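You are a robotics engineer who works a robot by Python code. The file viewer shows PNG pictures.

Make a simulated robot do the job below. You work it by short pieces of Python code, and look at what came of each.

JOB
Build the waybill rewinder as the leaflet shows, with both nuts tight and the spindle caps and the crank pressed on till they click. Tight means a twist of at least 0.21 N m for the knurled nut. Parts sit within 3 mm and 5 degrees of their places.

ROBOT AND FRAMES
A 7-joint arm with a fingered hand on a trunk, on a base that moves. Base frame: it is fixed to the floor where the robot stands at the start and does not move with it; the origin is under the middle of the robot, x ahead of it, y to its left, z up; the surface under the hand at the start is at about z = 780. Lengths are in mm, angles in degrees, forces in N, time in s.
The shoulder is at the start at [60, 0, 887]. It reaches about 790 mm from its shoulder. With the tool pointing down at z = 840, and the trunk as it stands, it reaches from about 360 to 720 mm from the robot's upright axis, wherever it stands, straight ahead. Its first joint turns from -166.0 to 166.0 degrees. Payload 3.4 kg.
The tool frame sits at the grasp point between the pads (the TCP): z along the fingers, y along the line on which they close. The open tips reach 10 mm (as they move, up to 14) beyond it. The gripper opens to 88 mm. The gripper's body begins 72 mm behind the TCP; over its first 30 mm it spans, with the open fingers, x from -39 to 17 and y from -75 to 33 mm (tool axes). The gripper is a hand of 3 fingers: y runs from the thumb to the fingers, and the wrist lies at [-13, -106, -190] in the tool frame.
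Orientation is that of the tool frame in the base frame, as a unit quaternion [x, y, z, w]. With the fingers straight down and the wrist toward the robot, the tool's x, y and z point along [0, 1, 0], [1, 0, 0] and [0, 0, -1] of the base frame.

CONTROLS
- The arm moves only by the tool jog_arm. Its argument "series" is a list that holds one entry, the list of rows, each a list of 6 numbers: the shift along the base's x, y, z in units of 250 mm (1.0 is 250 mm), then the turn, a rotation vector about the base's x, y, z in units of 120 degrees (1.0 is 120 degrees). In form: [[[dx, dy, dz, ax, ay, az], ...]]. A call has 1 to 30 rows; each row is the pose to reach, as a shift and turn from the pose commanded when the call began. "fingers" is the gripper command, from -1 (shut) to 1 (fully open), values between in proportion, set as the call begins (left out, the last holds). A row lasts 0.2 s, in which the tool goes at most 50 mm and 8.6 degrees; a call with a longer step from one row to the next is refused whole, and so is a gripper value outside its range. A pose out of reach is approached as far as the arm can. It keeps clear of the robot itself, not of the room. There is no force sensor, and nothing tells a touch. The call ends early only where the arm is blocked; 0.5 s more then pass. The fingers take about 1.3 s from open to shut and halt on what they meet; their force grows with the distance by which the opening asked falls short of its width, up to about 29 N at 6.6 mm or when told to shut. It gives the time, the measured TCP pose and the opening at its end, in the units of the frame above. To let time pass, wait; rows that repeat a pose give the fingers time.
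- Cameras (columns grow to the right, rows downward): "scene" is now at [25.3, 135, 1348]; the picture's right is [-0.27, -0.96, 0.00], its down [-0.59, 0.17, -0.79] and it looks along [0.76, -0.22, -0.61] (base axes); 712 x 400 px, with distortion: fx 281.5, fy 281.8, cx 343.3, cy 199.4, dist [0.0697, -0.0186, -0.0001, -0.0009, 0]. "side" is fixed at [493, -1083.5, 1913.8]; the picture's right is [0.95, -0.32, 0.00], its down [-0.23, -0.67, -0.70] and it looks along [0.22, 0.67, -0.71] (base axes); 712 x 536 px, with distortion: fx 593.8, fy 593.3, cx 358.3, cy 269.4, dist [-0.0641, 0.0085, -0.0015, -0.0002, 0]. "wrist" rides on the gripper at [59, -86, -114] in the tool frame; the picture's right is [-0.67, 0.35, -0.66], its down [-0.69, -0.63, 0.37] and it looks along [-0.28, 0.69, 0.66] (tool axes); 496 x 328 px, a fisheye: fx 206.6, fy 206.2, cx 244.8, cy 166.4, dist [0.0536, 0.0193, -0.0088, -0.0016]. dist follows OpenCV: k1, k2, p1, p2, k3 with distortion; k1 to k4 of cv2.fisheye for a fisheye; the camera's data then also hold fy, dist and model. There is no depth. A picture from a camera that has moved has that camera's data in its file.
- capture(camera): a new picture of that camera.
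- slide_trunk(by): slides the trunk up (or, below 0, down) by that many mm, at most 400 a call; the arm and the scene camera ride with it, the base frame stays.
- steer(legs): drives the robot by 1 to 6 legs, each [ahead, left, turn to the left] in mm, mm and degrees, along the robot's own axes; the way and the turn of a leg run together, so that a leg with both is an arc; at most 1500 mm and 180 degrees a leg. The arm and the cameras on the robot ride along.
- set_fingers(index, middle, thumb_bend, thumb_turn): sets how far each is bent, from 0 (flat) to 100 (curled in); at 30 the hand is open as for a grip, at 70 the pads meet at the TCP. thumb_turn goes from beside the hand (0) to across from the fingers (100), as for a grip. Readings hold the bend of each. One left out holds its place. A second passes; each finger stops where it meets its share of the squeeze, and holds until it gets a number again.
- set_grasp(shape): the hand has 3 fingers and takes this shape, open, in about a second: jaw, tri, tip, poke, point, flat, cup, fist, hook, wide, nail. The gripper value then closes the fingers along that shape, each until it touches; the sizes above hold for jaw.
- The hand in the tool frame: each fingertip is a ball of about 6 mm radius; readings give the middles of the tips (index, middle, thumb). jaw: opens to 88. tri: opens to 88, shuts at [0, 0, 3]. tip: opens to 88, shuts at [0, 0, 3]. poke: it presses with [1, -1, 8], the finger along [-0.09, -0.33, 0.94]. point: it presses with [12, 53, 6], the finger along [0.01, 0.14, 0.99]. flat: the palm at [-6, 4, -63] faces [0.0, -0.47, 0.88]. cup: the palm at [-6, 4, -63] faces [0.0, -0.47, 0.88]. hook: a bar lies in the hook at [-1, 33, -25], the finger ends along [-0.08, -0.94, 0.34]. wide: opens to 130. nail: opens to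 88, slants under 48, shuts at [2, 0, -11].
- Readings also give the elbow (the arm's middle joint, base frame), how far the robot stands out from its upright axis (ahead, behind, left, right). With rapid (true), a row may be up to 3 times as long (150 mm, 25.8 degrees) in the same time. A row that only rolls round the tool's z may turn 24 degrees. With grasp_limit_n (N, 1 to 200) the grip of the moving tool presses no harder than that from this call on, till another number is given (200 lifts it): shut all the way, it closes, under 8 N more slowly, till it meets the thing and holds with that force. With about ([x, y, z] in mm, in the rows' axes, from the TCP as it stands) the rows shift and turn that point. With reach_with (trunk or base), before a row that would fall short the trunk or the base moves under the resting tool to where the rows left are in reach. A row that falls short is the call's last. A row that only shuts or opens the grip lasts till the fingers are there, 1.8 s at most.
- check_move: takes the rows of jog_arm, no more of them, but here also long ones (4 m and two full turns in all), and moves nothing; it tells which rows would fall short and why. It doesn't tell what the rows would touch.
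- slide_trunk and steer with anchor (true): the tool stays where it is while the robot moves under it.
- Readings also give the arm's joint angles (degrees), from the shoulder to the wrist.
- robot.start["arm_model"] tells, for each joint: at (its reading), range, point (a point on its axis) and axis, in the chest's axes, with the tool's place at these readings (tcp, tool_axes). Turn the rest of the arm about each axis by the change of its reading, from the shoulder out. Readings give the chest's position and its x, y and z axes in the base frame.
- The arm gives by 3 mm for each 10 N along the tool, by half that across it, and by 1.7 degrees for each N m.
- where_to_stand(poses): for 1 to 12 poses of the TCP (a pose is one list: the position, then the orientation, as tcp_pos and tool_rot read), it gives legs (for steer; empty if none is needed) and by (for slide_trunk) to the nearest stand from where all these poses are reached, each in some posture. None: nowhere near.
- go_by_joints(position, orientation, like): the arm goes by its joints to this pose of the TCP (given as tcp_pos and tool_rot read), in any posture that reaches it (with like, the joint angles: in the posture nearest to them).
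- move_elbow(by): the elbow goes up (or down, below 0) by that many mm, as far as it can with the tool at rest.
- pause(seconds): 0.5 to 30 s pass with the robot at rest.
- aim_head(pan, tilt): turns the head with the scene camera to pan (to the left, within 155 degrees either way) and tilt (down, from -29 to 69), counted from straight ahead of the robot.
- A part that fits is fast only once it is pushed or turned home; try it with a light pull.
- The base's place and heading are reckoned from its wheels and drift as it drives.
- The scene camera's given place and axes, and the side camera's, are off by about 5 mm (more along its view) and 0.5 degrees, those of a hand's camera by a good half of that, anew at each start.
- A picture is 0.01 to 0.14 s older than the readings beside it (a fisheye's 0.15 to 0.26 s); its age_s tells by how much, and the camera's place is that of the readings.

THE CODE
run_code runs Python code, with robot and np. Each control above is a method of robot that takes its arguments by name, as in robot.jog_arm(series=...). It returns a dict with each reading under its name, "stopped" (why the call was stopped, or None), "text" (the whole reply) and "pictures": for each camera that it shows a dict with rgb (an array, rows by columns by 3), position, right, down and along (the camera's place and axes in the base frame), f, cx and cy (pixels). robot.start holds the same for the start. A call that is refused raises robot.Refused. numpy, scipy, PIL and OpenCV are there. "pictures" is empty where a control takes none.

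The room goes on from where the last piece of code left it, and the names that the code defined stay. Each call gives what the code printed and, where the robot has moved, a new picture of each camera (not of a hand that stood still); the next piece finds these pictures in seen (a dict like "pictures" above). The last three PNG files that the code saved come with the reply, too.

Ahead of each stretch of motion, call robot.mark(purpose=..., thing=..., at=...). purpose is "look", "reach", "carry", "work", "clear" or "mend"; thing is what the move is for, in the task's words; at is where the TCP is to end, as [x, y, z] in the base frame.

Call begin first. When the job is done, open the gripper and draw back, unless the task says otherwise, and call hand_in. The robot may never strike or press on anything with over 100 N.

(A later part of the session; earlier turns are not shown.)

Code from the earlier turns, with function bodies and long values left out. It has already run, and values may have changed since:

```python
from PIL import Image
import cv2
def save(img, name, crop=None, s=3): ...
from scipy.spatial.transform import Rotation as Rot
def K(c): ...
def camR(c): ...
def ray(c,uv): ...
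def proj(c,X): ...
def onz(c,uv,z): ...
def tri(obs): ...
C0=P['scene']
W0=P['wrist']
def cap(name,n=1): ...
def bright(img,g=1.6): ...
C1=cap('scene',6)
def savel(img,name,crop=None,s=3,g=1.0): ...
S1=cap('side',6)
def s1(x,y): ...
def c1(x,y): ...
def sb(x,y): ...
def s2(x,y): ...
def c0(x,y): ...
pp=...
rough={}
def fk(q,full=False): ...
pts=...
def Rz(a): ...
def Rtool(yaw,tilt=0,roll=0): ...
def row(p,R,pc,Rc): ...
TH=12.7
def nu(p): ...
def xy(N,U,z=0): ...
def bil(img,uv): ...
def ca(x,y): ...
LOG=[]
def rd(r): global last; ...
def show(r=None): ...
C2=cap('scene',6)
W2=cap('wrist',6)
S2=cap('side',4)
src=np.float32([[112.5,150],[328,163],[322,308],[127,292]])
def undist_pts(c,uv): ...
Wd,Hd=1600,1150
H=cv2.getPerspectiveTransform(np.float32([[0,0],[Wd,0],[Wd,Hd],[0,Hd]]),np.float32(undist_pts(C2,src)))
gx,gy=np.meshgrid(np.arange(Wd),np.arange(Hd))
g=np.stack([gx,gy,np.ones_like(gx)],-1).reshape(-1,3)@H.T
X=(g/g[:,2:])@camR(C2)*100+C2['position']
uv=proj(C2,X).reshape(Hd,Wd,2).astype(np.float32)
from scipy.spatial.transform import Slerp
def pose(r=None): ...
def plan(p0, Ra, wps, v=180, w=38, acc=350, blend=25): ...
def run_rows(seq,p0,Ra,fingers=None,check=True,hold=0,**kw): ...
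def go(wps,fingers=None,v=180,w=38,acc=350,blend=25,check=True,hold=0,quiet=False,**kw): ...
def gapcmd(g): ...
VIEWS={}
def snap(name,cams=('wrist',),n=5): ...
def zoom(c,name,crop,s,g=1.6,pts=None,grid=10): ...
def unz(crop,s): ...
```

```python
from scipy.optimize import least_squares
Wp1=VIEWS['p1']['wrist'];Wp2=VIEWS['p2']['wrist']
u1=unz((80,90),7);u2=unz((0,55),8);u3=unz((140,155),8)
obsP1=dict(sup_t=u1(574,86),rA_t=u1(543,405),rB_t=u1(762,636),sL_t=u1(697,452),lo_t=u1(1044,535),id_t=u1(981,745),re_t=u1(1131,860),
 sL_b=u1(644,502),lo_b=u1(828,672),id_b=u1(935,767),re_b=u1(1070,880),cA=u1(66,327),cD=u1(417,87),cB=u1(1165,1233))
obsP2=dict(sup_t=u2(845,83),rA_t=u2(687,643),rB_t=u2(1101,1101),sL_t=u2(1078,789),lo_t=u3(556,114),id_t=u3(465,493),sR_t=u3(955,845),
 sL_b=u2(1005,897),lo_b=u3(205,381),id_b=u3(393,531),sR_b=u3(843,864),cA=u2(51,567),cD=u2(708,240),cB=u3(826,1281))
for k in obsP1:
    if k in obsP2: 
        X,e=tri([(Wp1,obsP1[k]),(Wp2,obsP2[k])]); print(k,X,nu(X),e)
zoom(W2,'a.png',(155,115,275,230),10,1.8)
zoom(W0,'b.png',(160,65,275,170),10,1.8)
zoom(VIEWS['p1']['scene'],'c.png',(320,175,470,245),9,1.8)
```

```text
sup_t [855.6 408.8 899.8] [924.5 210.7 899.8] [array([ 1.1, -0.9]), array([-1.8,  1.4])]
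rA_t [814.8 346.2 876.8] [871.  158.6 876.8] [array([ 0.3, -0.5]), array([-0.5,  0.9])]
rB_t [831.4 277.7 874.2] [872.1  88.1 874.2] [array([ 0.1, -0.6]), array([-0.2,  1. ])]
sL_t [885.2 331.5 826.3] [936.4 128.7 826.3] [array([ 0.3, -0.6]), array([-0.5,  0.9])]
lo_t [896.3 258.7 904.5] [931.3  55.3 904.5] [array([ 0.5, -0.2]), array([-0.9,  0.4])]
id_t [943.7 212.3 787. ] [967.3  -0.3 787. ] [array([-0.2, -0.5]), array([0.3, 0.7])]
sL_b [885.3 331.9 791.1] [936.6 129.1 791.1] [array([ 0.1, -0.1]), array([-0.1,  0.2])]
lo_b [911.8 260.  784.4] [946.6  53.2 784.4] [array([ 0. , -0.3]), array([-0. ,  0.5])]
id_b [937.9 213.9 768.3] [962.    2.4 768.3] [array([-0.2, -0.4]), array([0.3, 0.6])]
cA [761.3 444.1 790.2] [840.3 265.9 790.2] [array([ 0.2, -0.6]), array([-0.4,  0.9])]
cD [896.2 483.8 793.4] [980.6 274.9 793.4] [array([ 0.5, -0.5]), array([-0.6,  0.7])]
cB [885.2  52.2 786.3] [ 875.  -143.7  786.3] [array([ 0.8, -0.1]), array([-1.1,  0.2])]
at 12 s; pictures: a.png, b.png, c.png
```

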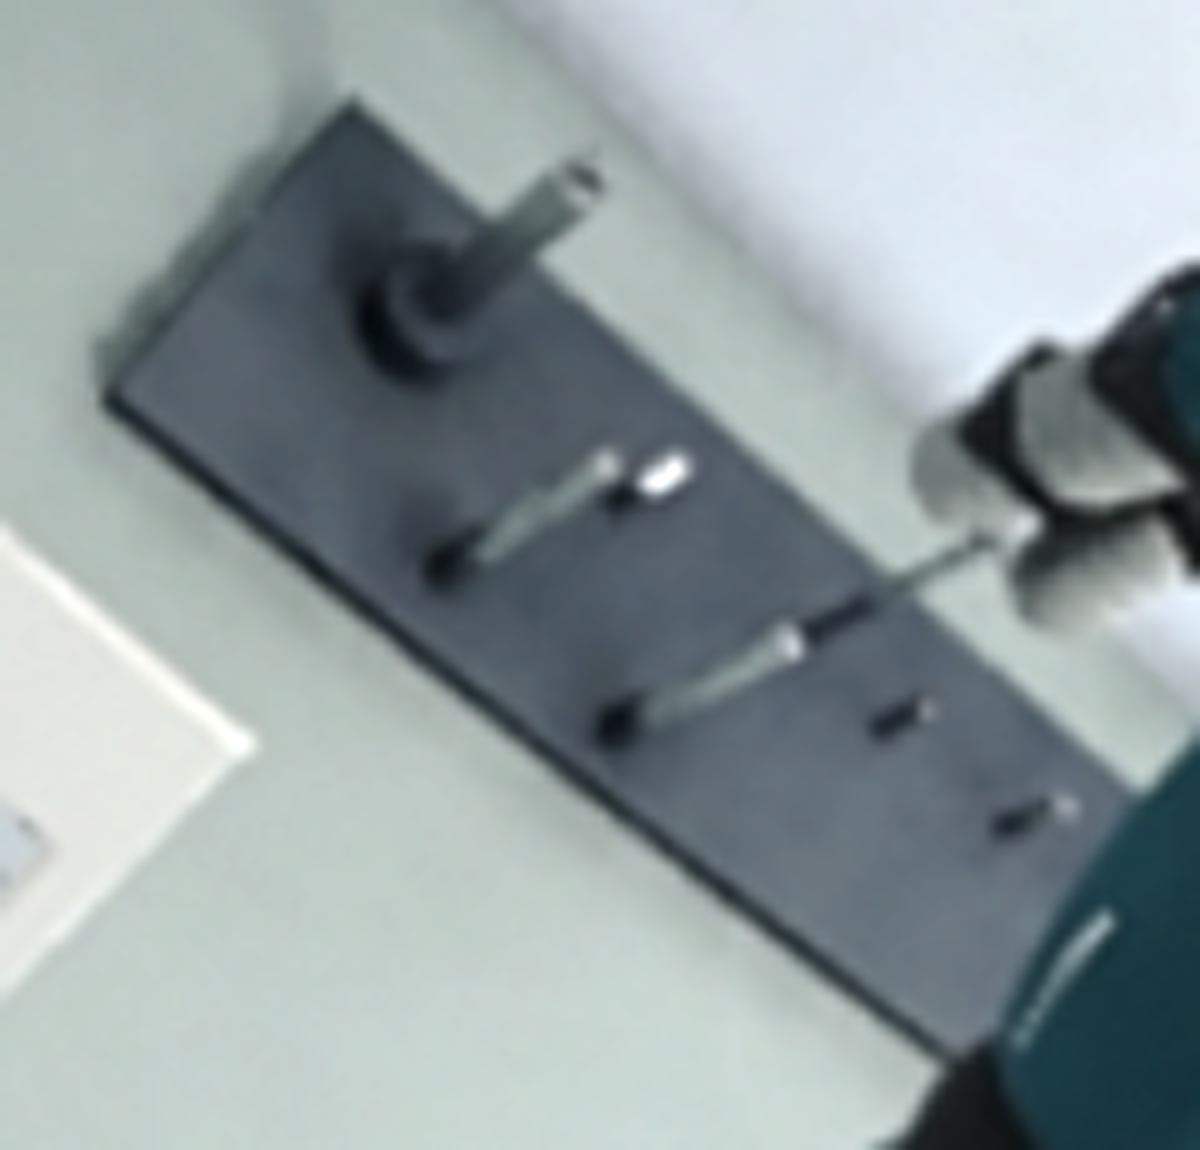

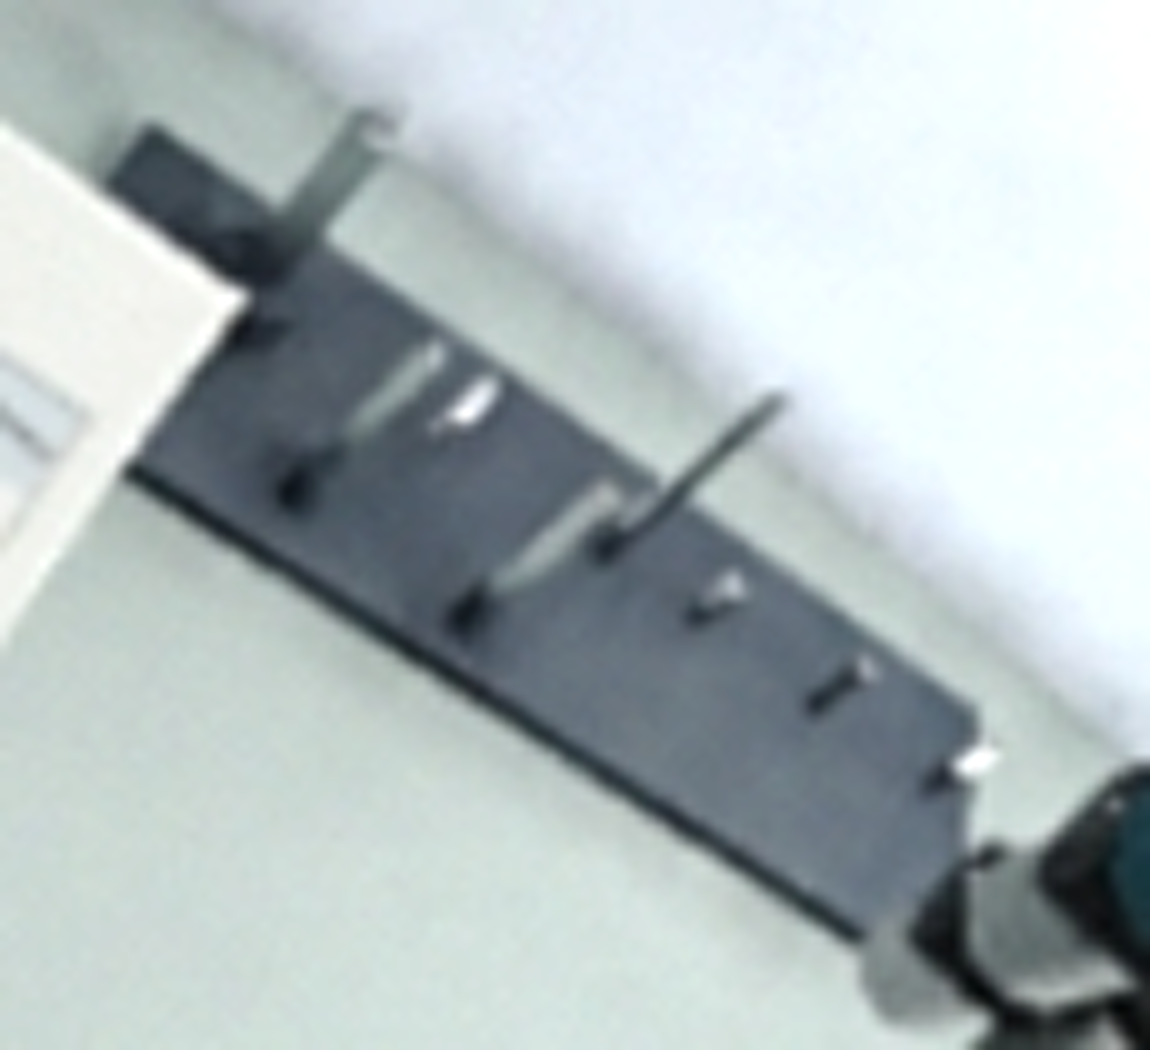

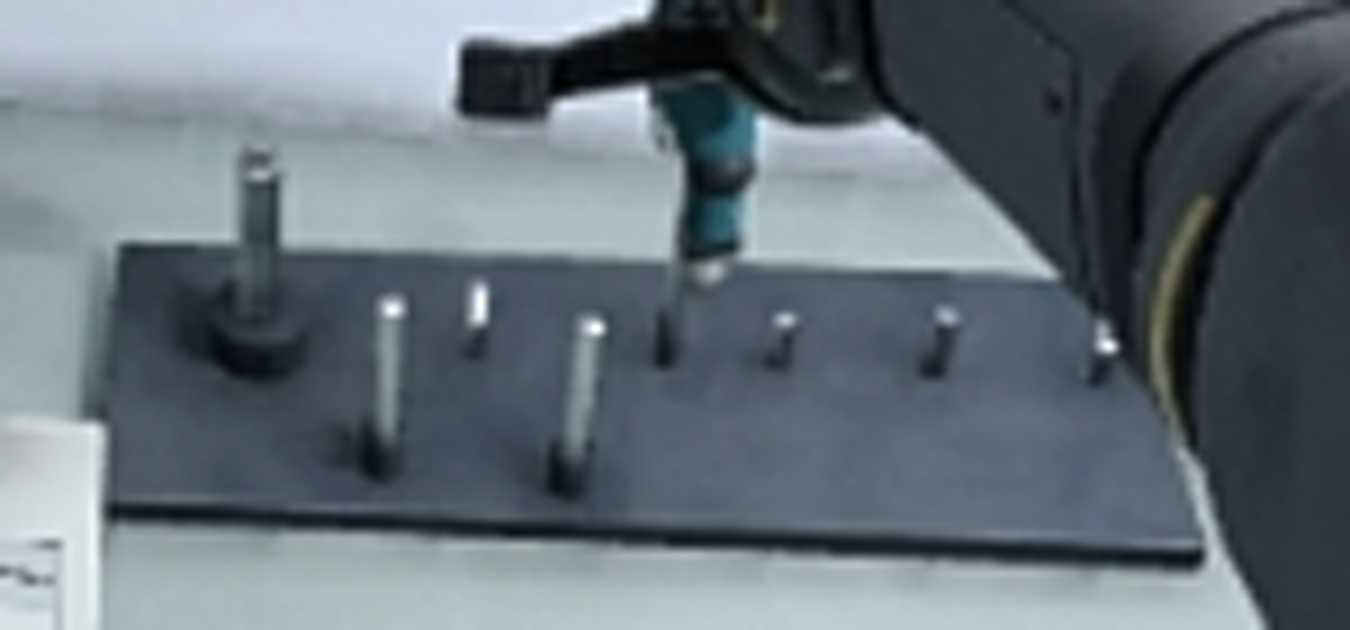

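```python
u4=unz((155,115),10);u5=unz((160,65),10);u6=unz((320,175),9)
obsW2=dict(sup_t=u4(590,168),rA_t=u4(607,466),rB_t=u4(790,643),sL_t=u4(680,466),id_t=u4(925,709),re_t=u4(1064,805),sL_b=u4(620,500),id_b=u4(882,727),re_b=u4(1004,828),cA=u4(110,392),cD=u4(353,96))
obsW0=dict(sup_t=u5(390,112),rA_t=u5(432,353),rB_t=u5(607,491),sL_t=u5(487,392),lo_t=u5(782,398),id_t=u5(733,588),re_t=u5(866,672),sR_t=u5(985,757),id_b=u5(697,615),re_b=u5(818,707),cD=u5(152,120),cC=u5(985,712))
obsCp1=dict(sup_t=u6(258,153),rA_t=u6(392,305),rB_t=u6(592,325),sL_t=u6(479,287),id_t=u6(785,319),re_t=u6(947,316),sL_b=u6(476,350),lo_b=u6(665,359),id_b=u6(779,363),re_b=u6(934,369),sR_b=u6(1099,377),cD=u6(120,243),cB=u6(1204,548))
mp={'supplyTop':'sup_t','rollerA_top':'rA_t','rollerB_top':'rB_t','studL_top':'sL_t','longTop':'lo_t','idlerTop':'id_t','redTop':'re_t','studR_top':'sR_t','studR_base':'sR_b','red_base':'re_b','idler_base':'id_b','long_base':'lo_b','studL_base':'sL_b','cornerB':'cB','cornerC':'cC'}
obsS={mp[k]:s1(*v[0]) for k,v in pts.items() if k in mp}; obsS['cA']=s1(118,350); obsS['cD']=s1(458,207)
obsC1={mp[k]:c1(*v[1]) for k,v in pts.items() if k in mp}
obsC0={k:c0(*v[1]) for k,v in pp.items()}; obsS.update({k:s2(*v[0]) for k,v in pp.items()})
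u7=unz((510,175),7)
obsC2=dict(red_top=u7(600,850),rol1=u7(543,590),rol2=u7(790,622),nut1=u7(256,371),nut2=u7(1023,594),core=u7(255,140),fl1=u7(603,475),roll=u7(1178,838),green=u7(1154,66),sp1=u7(996,467),sp2=u7(1285,251),b1=u7(422,305),b2=u7(616,328),b3=u7(808,351),b4=u7(957,368),b5=u7(1213,399))
def adj(c,d6,odo=None):
    R=camR(c); c=dict(c); p=np.array(c['position'],float)+np.array(d6[:3])@R
    R=Rot.from_rotvec(np.radians(d6[3:6])).as_matrix().T@R
    if odo is not None:
        Q=Rz(odo[2]).as_matrix(); p=Q@(p-[200,0,0])+[200+odo[0],odo[1],0]; R=R@Q.T
    c['position']=p;c['right'],c['down'],c['along']=R; return c
PN=['x','y','yaw','z','a_sup','a_sL','a_id','a_re','a_sR','a_rA','b_rA','a_rB','b_rB','h_sup','h_s','h_lo','h_id','h_re','h_r','aL','aR','bF','bB']
PV=dict(zip(PN,[900,259,17.3,792,160,72,-45,-105,-165,108,-62,40,-65,103,33,103,23,29,82,210,-187,-87,50]))
def plate_pts(V):
    Q=Rz(V['yaw']).as_matrix(); o=np.array([V['x'],V['y'],V['z']])
    f=lambda a,b,h:o+Q@np.array([b,a,h])
    D={'sup_t':f(V['a_sup'],0,V['h_sup']),'rA_t':f(V['a_rA'],V['b_rA'],V['h_r']),'rB_t':f(V['a_rB'],V['b_rB'],V['h_r']),'lo_t':f(0,0,V['h_lo']),'lo_b':f(0,0,0),
    'cA':f(V['aL'],V['bF'],0),'cB':f(V['aR'],V['bF'],0),'cC':f(V['aR'],V['bB'],0),'cD':f(V['aL'],V['bB'],0)}
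    for k,h in (('sL','h_s'),('sR','h_s'),('id','h_id'),('re','h_re')):
        D[k+'_t']=f(V['a_'+k],0,V[h]);D[k+'_b']=f(V['a_'+k],0,0)
    return D
BK=list(rough)
BV=[(Wp1,'w',0,obsP1),(Wp2,'w',0,obsP2),(W2,'w',0,obsW2),(W0,'w',1,obsW0),(VIEWS['p1']['scene'],'c',0,obsCp1),(C1,'c',1,obsC1),(C0,'c',1,obsC0),(C2,'c',0,obsC2),(S1,'s',0,obsS)]
def unpack(x):
    V=dict(zip(PN,x[:len(PN)])); i=len(PN); cal={'w':x[i:i+6],'c':x[i+6:i+12],'s':x[i+12:i+18]}; odo=x[i+18:i+21]; i+=21
    B=dict(zip(BK,x[i:i+3*len(BK)].reshape(-1,3))); i+=3*len(BK)
    return V,cal,odo,B,x[i:].reshape(-1,6)
def resid(x,det=False):
    V,cal,odo,B,pv=unpack(x); D=plate_pts(V); D.update(B); out=[]
    for j,(c,t,o,ob) in enumerate(BV):
        cc=adj(c,cal[t]+pv[j],odo if o else None); e=proj(cc,np.array([D[k] for k in ob]))-np.array(list(ob.values()))
        if det: print(j,t,np.round(np.sqrt((e**2).mean()),2),{k:np.round(v,1).tolist() for k,v in zip(ob,e) if np.abs(v).max()>.7})
        out.append(e.ravel()/0.35)
    out+= [cal['w']/[2,2,2,.25,.25,.25],cal['c']/[4,4,6,.4,.4,.4],cal['s']/[5,5,8,.5,.5,.5],odo/[4,4,.5],(pv/[.2,.2,.2,.04,.04,.04]).ravel()]
    return np.concatenate(out)
x0=np.r_[[PV[k] for k in PN],np.zeros(21),np.ravel([rough[k] for k in BK]),np.zeros(6*len(BV))]
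sol=least_squares(resid,x0,loss='soft_l1',f_scale=2)
PV,CAL,odo,BOARD,pv=unpack(sol.x); resid(sol.x,True)
sd=np.sqrt(np.diag(np.linalg.inv(sol.jac.T@sol.jac)))
print({k:(round(v,1),round(s,1)) for (k,v),s in zip(PV.items(),sd)})
for k in CAL: print(k,np.round(CAL[k],2).tolist())
print(np.round(sd[23:44],2).tolist(),odo)
for k,v in plate_pts(PV).items(): print(k,nu(v))
for k,v in BOARD.items(): print(k,v,nu(v))
```

```text
Traceback (most recent call last):
  File "code14", line 7, in <module>
    obsS={mp[k]:s1(*v[0]) for k,v in pts.items() if k in mp}; obsS['cA']=s1(118,350); obsS['cD']=s1(458,207)
                                     ^^^^^^^^^
AttributeError: 'numpy.ndarray' object has no attribute 'items'. Did you mean: 'item'?
at 12 s; pictures: none, as the robot has not moved
```

```python
NN_=np.array([np.cos(np.radians(TH)),np.sin(np.radians(TH)),0]);TT_=np.array([-NN_[1],NN_[0],0])
def nu(p): p=np.array(p,float); return np.stack([p@NN_,p@TT_,p[...,2]],-1)
def xy(N,U,z=0): return N*NN_+U*TT_+np.array([0,0,z])
pts0={'sup_t':((393,92),(203,135)),'rA_t':((320,273),(340,288)),'rB_t':((418,383),(551,322)),'sL_t':((541,375),(413,326)),
'lo_t':((660,317),(690,181)),'id_t':((743,581),(753,392)),'re_t':((851,664),(946,401)),'sR_t':((967,752),(1143,416)),
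'sR_b':((966,835),(1104,490)),'re_b':((851,735),(912,468)),'id_b':((743,638),(734,448)),'lo_b':((666,570),(600,428)),'sL_b':((545,460),(390,402)),
'cB':((797,990),(1228,652)),'cC':((1162,815),(1148,415))}
obsS={k:s1(*v[0]) for k,v in pts0.items()}; obsS['cA']=s1(118,350); obsS['cD']=s1(458,207)
obsC1={k:c1(*v[1]) for k,v in pts0.items()}
obsC0={k:c0(*v[1]) for k,v in pp.items()}; obsS.update({k:s2(*v[0]) for k,v in pp.items()})
u7=unz((510,175),7)
obsC2=dict(red_top=u7(600,850),rol1=u7(543,590),rol2=u7(790,622),nut1=u7(256,371),nut2=u7(1023,594),core=u7(255,140),fl1=u7(603,475),roll=u7(1178,838),green=u7(1154,66),sp1=u7(996,467),sp2=u7(1285,251),b1=u7(422,305),b2=u7(616,328),b3=u7(808,351),b4=u7(957,368),b5=u7(1213,399))
def adj(c,d6,odo=None):
    R=camR(c); c=dict(c); p=np.array(c['position'],float)+np.array(d6[:3])@R
    R=Rot.from_rotvec(np.radians(d6[3:6])).as_matrix().T@R
    if odo is not None:
        Q=Rz(odo[2]).as_matrix(); p=Q@(p-[200,0,0])+[200+odo[0],odo[1],0]; R=R@Q.T
    c['position']=p;c['right'],c['down'],c['along']=R; return c
PN=['x','y','yaw','z','a_sup','a_sL','a_id','a_re','a_sR','a_rA','b_rA','a_rB','b_rB','h_sup','h_s','h_lo','h_id','h_re','h_r','aL','aR','bF','bB']
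PV=dict(zip(PN,[900,259,17.3,792,160,72,-45,-105,-165,108,-62,40,-65,103,33,103,23,29,82,210,-187,-87,50]))
def plate_pts(V):
    Q=Rz(V['yaw']).as_matrix(); o=np.array([V['x'],V['y'],V['z']])
    f=lambda a,b,h:o+Q@np.array([b,a,h])
    D={'sup_t':f(V['a_sup'],0,V['h_sup']),'rA_t':f(V['a_rA'],V['b_rA'],V['h_r']),'rB_t':f(V['a_rB'],V['b_rB'],V['h_r']),'lo_t':f(0,0,V['h_lo']),'lo_b':f(0,0,0),
    'cA':f(V['aL'],V['bF'],0),'cB':f(V['aR'],V['bF'],0),'cC':f(V['aR'],V['bB'],0),'cD':f(V['aL'],V['bB'],0)}
    for k,h in (('sL','h_s'),('sR','h_s'),('id','h_id'),('re','h_re')):
        D[k+'_t']=f(V['a_'+k],0,V[h]);D[k+'_b']=f(V['a_'+k],0,0)
    return D
BK=list(rough)
BV=[(Wp1,'w',0,obsP1),(Wp2,'w',0,obsP2),(W2,'w',0,obsW2),(W0,'w',1,obsW0),(VIEWS['p1']['scene'],'c',0,obsCp1),(C1,'c',1,obsC1),(C0,'c',1,obsC0),(C2,'c',0,obsC2),(S1,'s',0,obsS)]
def unpack(x):
    V=dict(zip(PN,x[:len(PN)])); i=len(PN); cal={'w':x[i:i+6],'c':x[i+6:i+12],'s':x[i+12:i+18]}; odo=x[i+18:i+21]; i+=21
    B=dict(zip(BK,x[i:i+3*len(BK)].reshape(-1,3))); i+=3*len(BK)
    return V,cal,odo,B,x[i:].reshape(-1,6)
def resid(x,det=False):
    V,cal,odo,B,pv=unpack(x); D=plate_pts(V); D.update(B); out=[]
    for j,(c,t,o,ob) in enumerate(BV):
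        cc=adj(c,cal[t]+pv[j],odo if o else None); e=proj(cc,np.array([D[k] for k in ob]))-np.array(list(ob.values()))
        if det: print(j,t,np.round(np.sqrt((e**2).mean()),2),{k:np.round(v,1).tolist() for k,v in zip(ob,e) if np.abs(v).max()>.7})
        out.append(e.ravel()/0.35)
    out+= [cal['w']/[2,2,2,.25,.25,.25],cal['c']/[4,4,6,.4,.4,.4],cal['s']/[5,5,8,.5,.5,.5],odo/[4,4,.5],(pv/[.2,.2,.2,.04,.04,.04]).ravel()]
    return np.concatenate(out)
x0=np.r_[[PV[k] for k in PN],np.zeros(21),np.ravel([rough[k] for k in BK]),np.zeros(6*len(BV))]
sol=least_squares(resid,x0,loss='soft_l1',f_scale=2)
PV,CAL,odo,BOARD,pv=unpack(sol.x); resid(sol.x,True)
sd=np.sqrt(np.diag(np.linalg.inv(sol.jac.T@sol.jac)))
print({k:(round(float(v),1),round(float(s),1)) for (k,v),s in zip(PV.items(),sd)})
for k in CAL: print(k,np.round(CAL[k],2).tolist())
print(np.round(sd[23:44],2).tolist(),odo)
for k,v in plate_pts(PV).items(): print(k,nu(v))
for k,v in BOARD.items(): print(k,v,nu(v))
```

```text
0 w 0.37 {'sup_t': [0.1, -1.0], 'cB': [0.9, 0.6]}
1 w 0.55 {'sup_t': [-0.7, 1.3], 'sR_t': [0.7, -1.9]}
2 w 0.42 {'sup_t': [0.8, -0.1], 'cA': [1.2, -0.3]}
3 w 0.31 {'sR_t': [0.4, -0.7]}
4 c 0.27 {'cD': [0.7, -0.3]}
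5 c 0.32 {'rB_t': [0.8, -0.1]}
6 c 0.13 {}
7 c 0.08 {}
8 s 0.24 {'cB': [-0.4, -0.8], 'cC': [-0.7, -1.1]}
{'x': (907.4, 2.0), 'y': (260.3, 1.9), 'yaw': (17.2, 0.1), 'z': (794.4, 2.2), 'a_sup': (161.2, 0.6), 'a_sL': (75.1, 0.4), 'a_id': (-44.4, 0.4), 'a_re': (-104.9, 0.5), 'a_sR': (-166.0, 0.7), 'a_rA': (110.7, 0.5), 'b_rA': (-62.3, 0.6), 'a_rB': (40.5, 0.4), 'b_rB': (-68.3, 0.6), 'h_sup': (102.6, 0.7), 'h_s': (34.1, 0.5), 'h_lo': (103.3, 0.5), 'h_id': (23.9, 0.5), 'h_re': (29.8, 0.6), 'h_r': (83.5, 0.7), 'aL': (218.4, 0.8), 'aR': (-188.8, 0.8), 'bF': (-84.8, 0.5), 'bB': (58.1, 0.6)}
w [-1.02, -0.84, -2.32, 0.19, 0.47, 0.0]
c [1.27, -0.26, -11.15, -0.18, -0.85, -0.09]
s [3.87, 0.84, -5.46, -0.02, 0.18, 0.07]
[1.81, 1.72, 1.86, 0.09, 0.08, 0.12, 2.43, 2.57, 2.06, 0.13, 0.16, 0.11, 4.16, 3.9, 4.99, 0.14, 0.15, 0.16, 1.2, 1.44, 0.1] [ 2.9 -2.7 -0.4]
sup_t [929.7 215.1 896.9]
rA_t [871.6 159.9 877.9]
rB_t [871.1  89.5 877.9]
lo_t [942.4  54.4 897.7]
lo_b [942.4  54.4 794.4]
cA [840.7 265.5 794.4]
cB [ 872.6 -140.5  794.4]
cC [1015.1 -129.3  794.4]
cD [983.2 276.7 794.4]
sL_t [936.5 129.3 828.5]
sL_b [936.5 129.3 794.4]
sR_t [ 955.4 -111.   828.5]
sR_b [ 955.4 -111.   794.4]
id_t [945.9  10.1 818.2]
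id_b [945.9  10.1 794.4]
re_t [950.6 -50.2 824.1]
re_b [950.6 -50.2 794.4]
red_top [ 628.5 -173.7  828.6] [ 574.9 -307.7  828.6]
rol1 [ 694.5 -161.7  856.1] [ 641.9 -310.4  856.1]
rol2 [ 705.1 -220.9  857.1] [ 639.3 -370.5  857.1]
nut1 [ 819.8 -126.5  806.7] [ 771.9 -303.6  806.7]
nut2 [ 795.5 -328.8  807.4] [ 703.8 -495.6  807.4]
core [ 908.9 -122.1  841.9] [ 859.8 -319.   841.9]
fl1 [ 795.9 -217.1  815.4] [ 728.6 -386.8  815.4]
fl2 [ 704.7 -442.7  815.1] [ 590.1 -586.8  815.1]
fl3 [ 711.3 -577.1  814.6] [ 567.  -719.3  814.6]
fl4 [ 920.  -535.9  814.7] [ 779.7 -725.1  814.7]
roll [ 674.9 -302.8  842.8] [ 591.8 -443.8  842.8]
white [ 801.5 -517.8  802.2] [ 668.1 -681.4  802.2]
green [ 985.3 -376.6  888.9] [ 878.4 -584.   888.9]
cap1 [ 847.1 -293.4  804.5] [ 761.8 -472.5  804.5]
cap2 [ 976.1 -300.5  804.7] [ 886.2 -507.7  804.7]
sp1 [ 855.9 -342.1  805.5] [ 759.8 -521.9  805.5]
sp2 [1015.1 -474.1  805.6] [ 886.  -685.7  805.6]
knob [ 822.9 -406.5  834.2] [ 713.5 -577.4  834.2]
b1 [ 886.2 -189.7  799.3] [ 822.8 -379.9  799.3]
b2 [ 896.6 -250.6  799.1] [ 819.6 -441.6  799.1]
b3 [ 907.  -309.5  798.3] [ 816.8 -501.3  798.3]
b4 [ 914.4 -353.   798.7] [ 814.5 -545.4  798.7]
b5 [ 927.1 -427.1  798. ] [ 810.5 -620.5  798. ]
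at 12 s; pictures: none, as the robot has not moved
```

```python
def wc(c): return adj(c,CAL['w'])
def cc_(c): return adj(c,CAL['c'])
def sc(c): return adj(c,CAL['s'])
D=plate_pts(PV)
go([(D['lo_t']+[0,0,24],Rtool(17.2,10))],v=120)
v=snap('p3',('wrist','scene'))
def circ(c0_,r,nn=60,R=None):
    a=np.linspace(0,2*np.pi,nn,endpoint=False); q=np.c_[r*np.cos(a),r*np.sin(a),0*a]
    if R is not None: q=R.apply(q)
    return np.array(c0_)+q
def sphere_outline(c,X,r,nn=40):
    d=X-c['position'];d/=np.linalg.norm(d);e1=np.cross(d,[0,0,1.]);e1/=np.linalg.norm(e1);e2=np.cross(d,e1);a=np.linspace(0,2*np.pi,nn,endpoint=False)
    return proj(c,X+r*(np.outer(np.cos(a),e1)+np.outer(np.sin(a),e2)))
def tips(r): p,R=pose(r); return p+R.apply(np.array(r['fingertips']))
c=wc(v['wrist'])
ov=[(sphere_outline(c,X,6),(255,0,0)) for X in tips(v['r'])]+[(proj(c,circ(X,3,16)),(0,255,0)) for k,X in D.items()]
zoom(c,'a.png',(150,130,310,290),8,1.7,ov)
zoom(c,'b.png',(0,0,330,328),4,1.7,ov)
```

```text
rows 5 tcp [909.9 261.4 920.4] err [ 2.5  1.1 -1.3] rerr [-0.2, -0.45, -0.16] gap 39.0 q [-9.2, 62.0, -2.1, 43.4, -2.7, 27.5, 5.6] chestz 1046.1
at 14 s; pictures: scene, wrist, side, a.png, b.png
```

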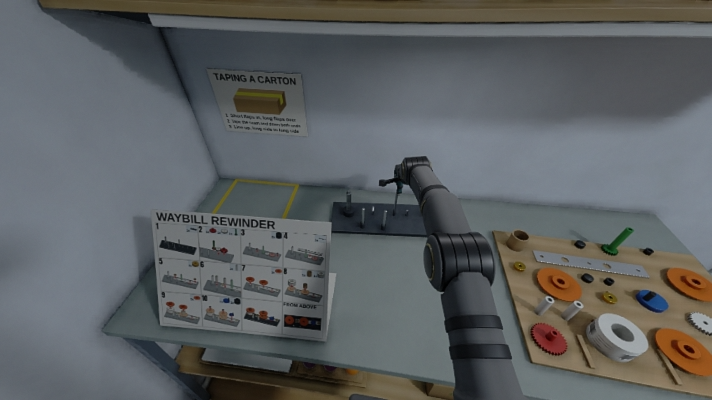

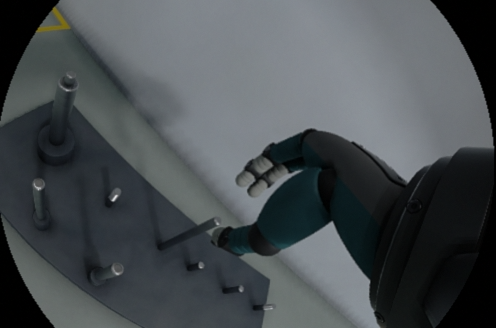

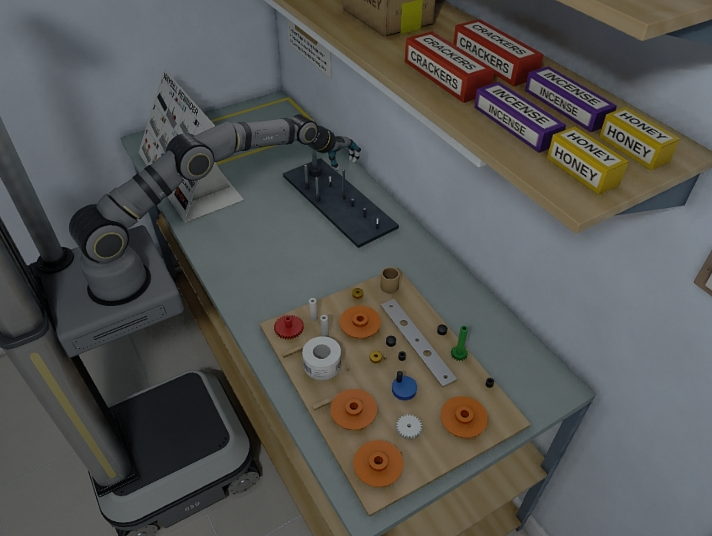

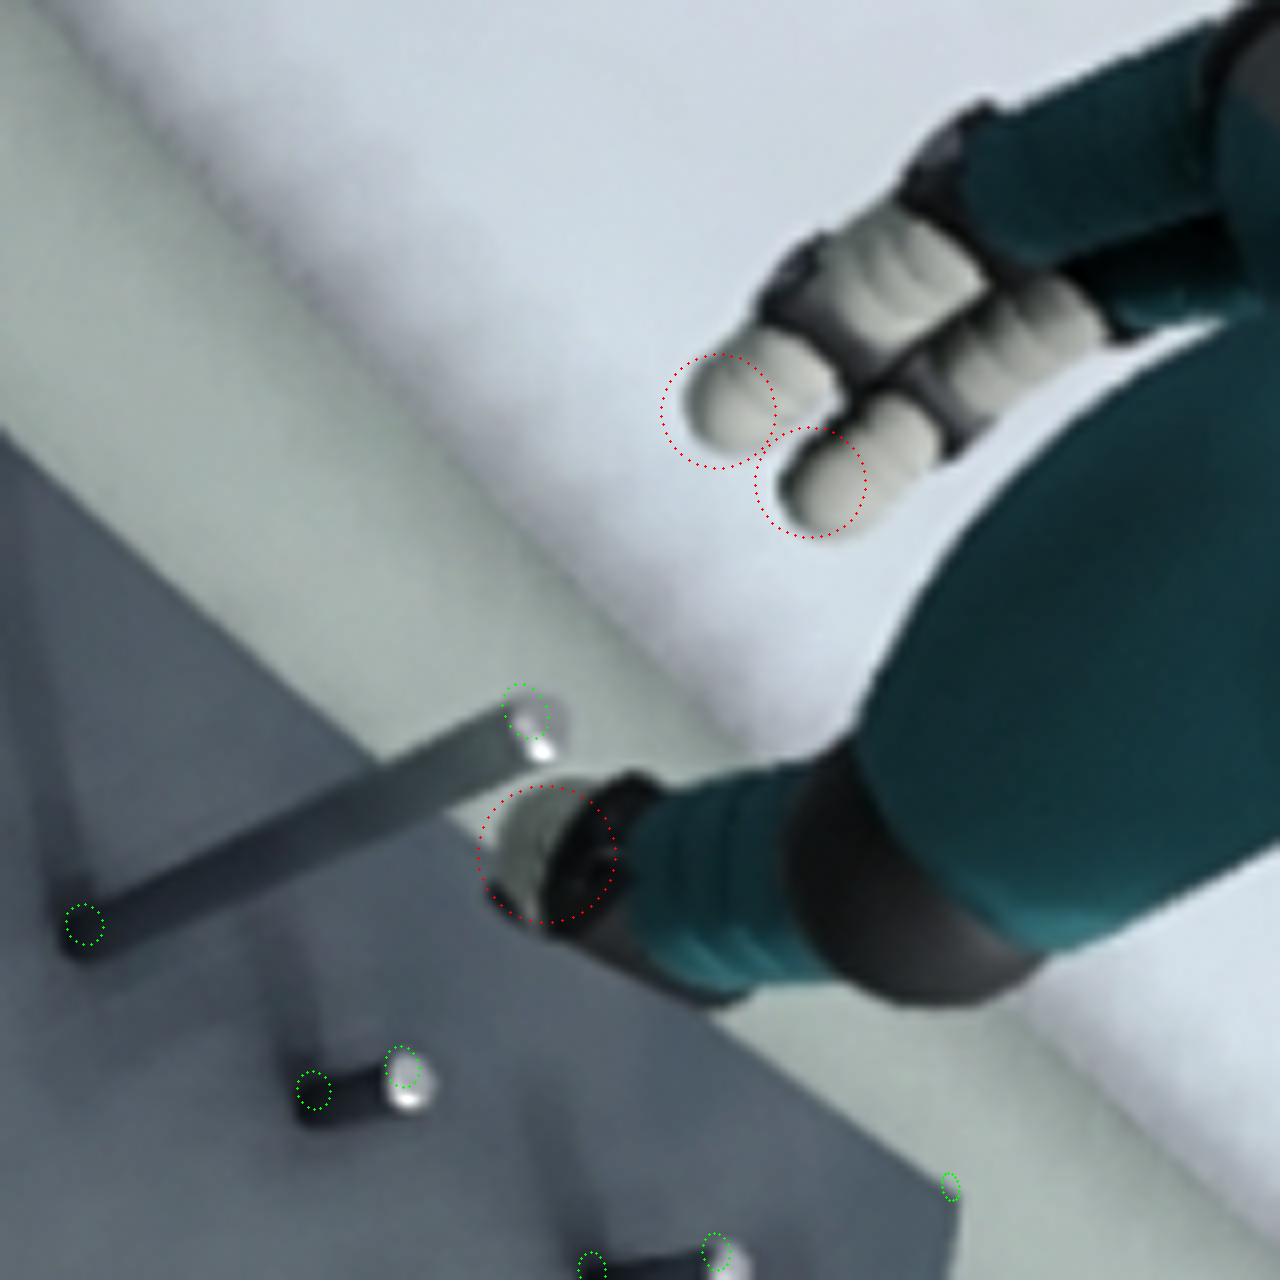

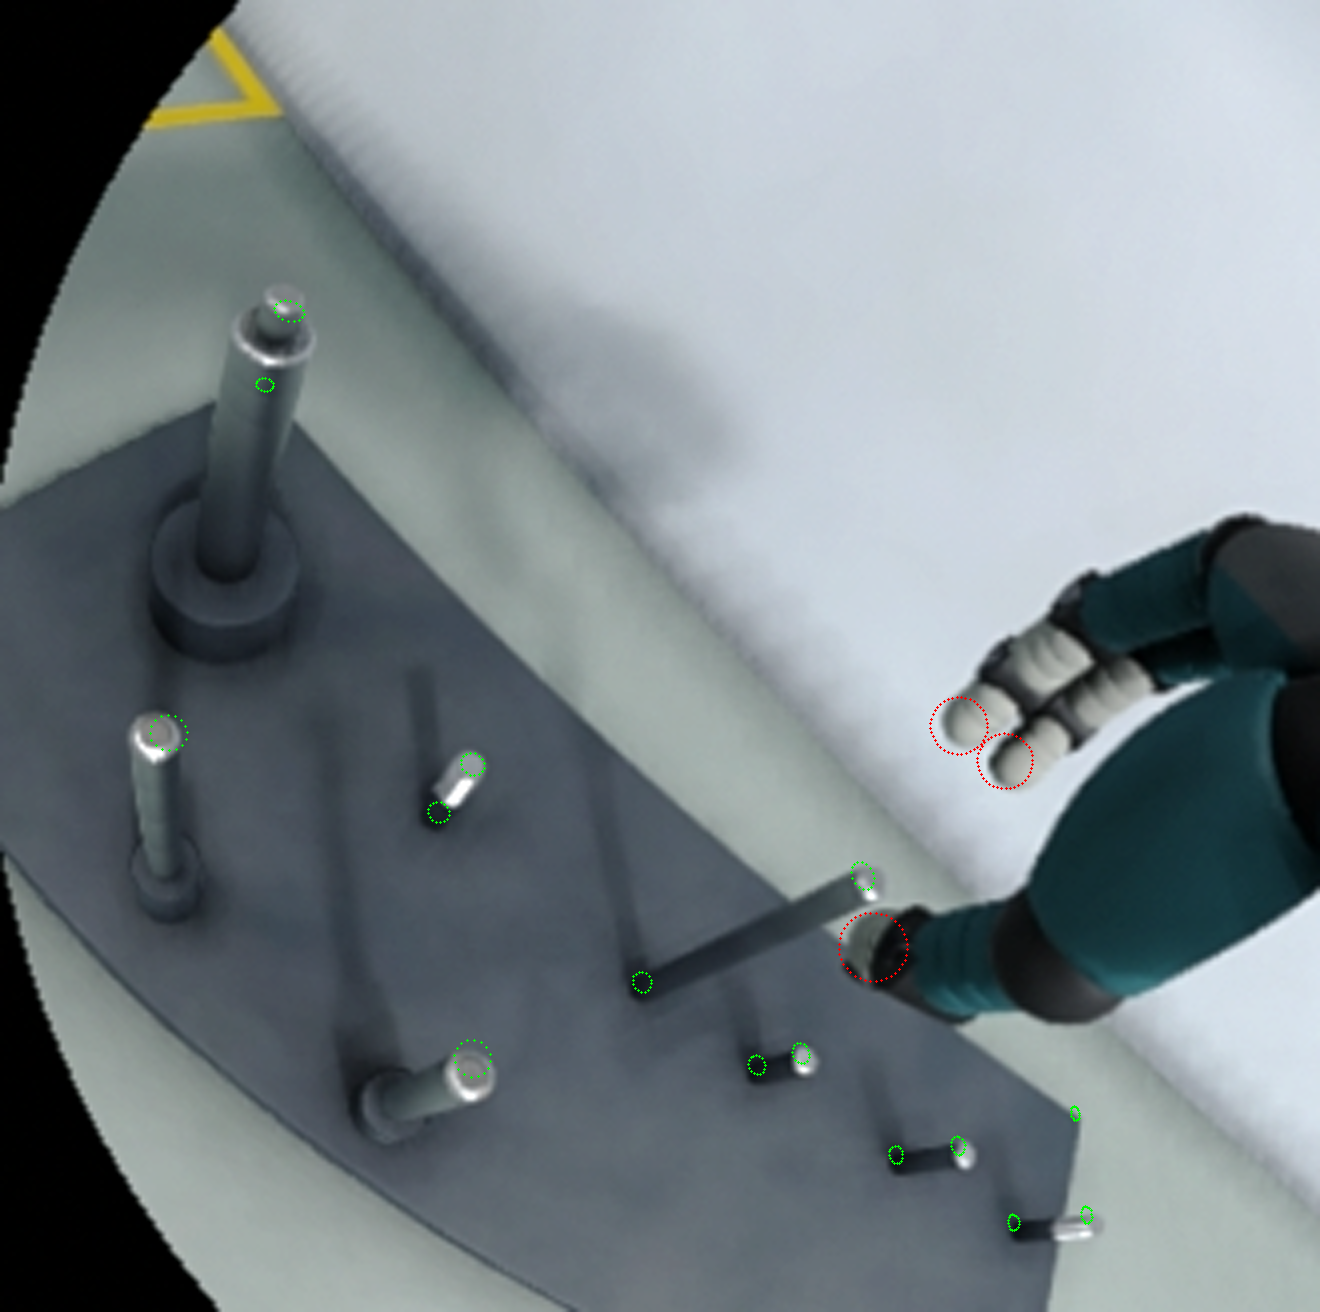

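```python
pin=D['lo_b'].copy()
go([(np.r_[pin[:2],858],Rtool(17.2,10))],v=90)
v=snap('p4',('wrist',))
p,R=pose()
r=run_rows([(p,R)],p,R,fingers=-1,check=False,grasp_limit_n=25); show(); print(r['fingertips'])
v5=snap('p5',('wrist','scene','side'))
robot.mark(purpose='work',thing='base plate',at=list(np.r_[pin[:2],858]-43*NN_))
p,R=pose(); pgrip=p.copy()
go([(p-5*NN_,R)],v=20); print(last['fingertips'])
v6=snap('p6',('wrist','scene','side'))
ims=[]
for vv in (v,v5,v6):
    c=wc(vv['wrist'])
    ov=[(proj(c,circ(X,3,16)),(0,255,0)) for k,X in D.items()]
    ims.append(zoom(c,None,(0,60,330,328),4,1.7,ov))
Image.fromarray(ims[0]).save('a.png');Image.fromarray(ims[1]).save('b.png');Image.fromarray(ims[2]).save('c.png')
```

```text
rows 5 tcp [907.3 259.4 858.2] err [-0.1 -0.9  0.2] rerr [0.07, 0.16, 0.45] gap 39.0 q [-8.7, 67.0, -1.3, 45.8, -2.4, 20.5, 4.9] chestz 1046.1
t 17.8 tcp [905.4, 260.9, 858.9] rot [0.588, 0.805, 0.069, 0.048] gap 0.0 bend [70.0, 72.0, 68.0, 100.0] 
  q [-8.7, 67.1, -1.3, 45.5, -2.3, 20.7, 4.9] base [203.1, 3.8, 11.7] chest [202.0, 3.7, 1045.7] stopped None
[[6.5, 1.1, 2.7], [-8.9, 3.6, 0.8], [0.2, -10.0, 3.7]]
rows 2 tcp [899.  259.  856.3] err [-1.5 -0.8 -2.6] rerr [-0.4, 0.02, -0.19] gap 0.0 q [-9.2, 65.2, -1.8, 49.4, -2.5, 19.1, 5.4] chestz 1045.6
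[[4.1, -5.9, -0.1], [-8.6, -1.3, 0.2], [-2.0, -2.5, -0.5]]
at 19 s; pictures: scene, wrist, side, a.png, b.png, c.png
```

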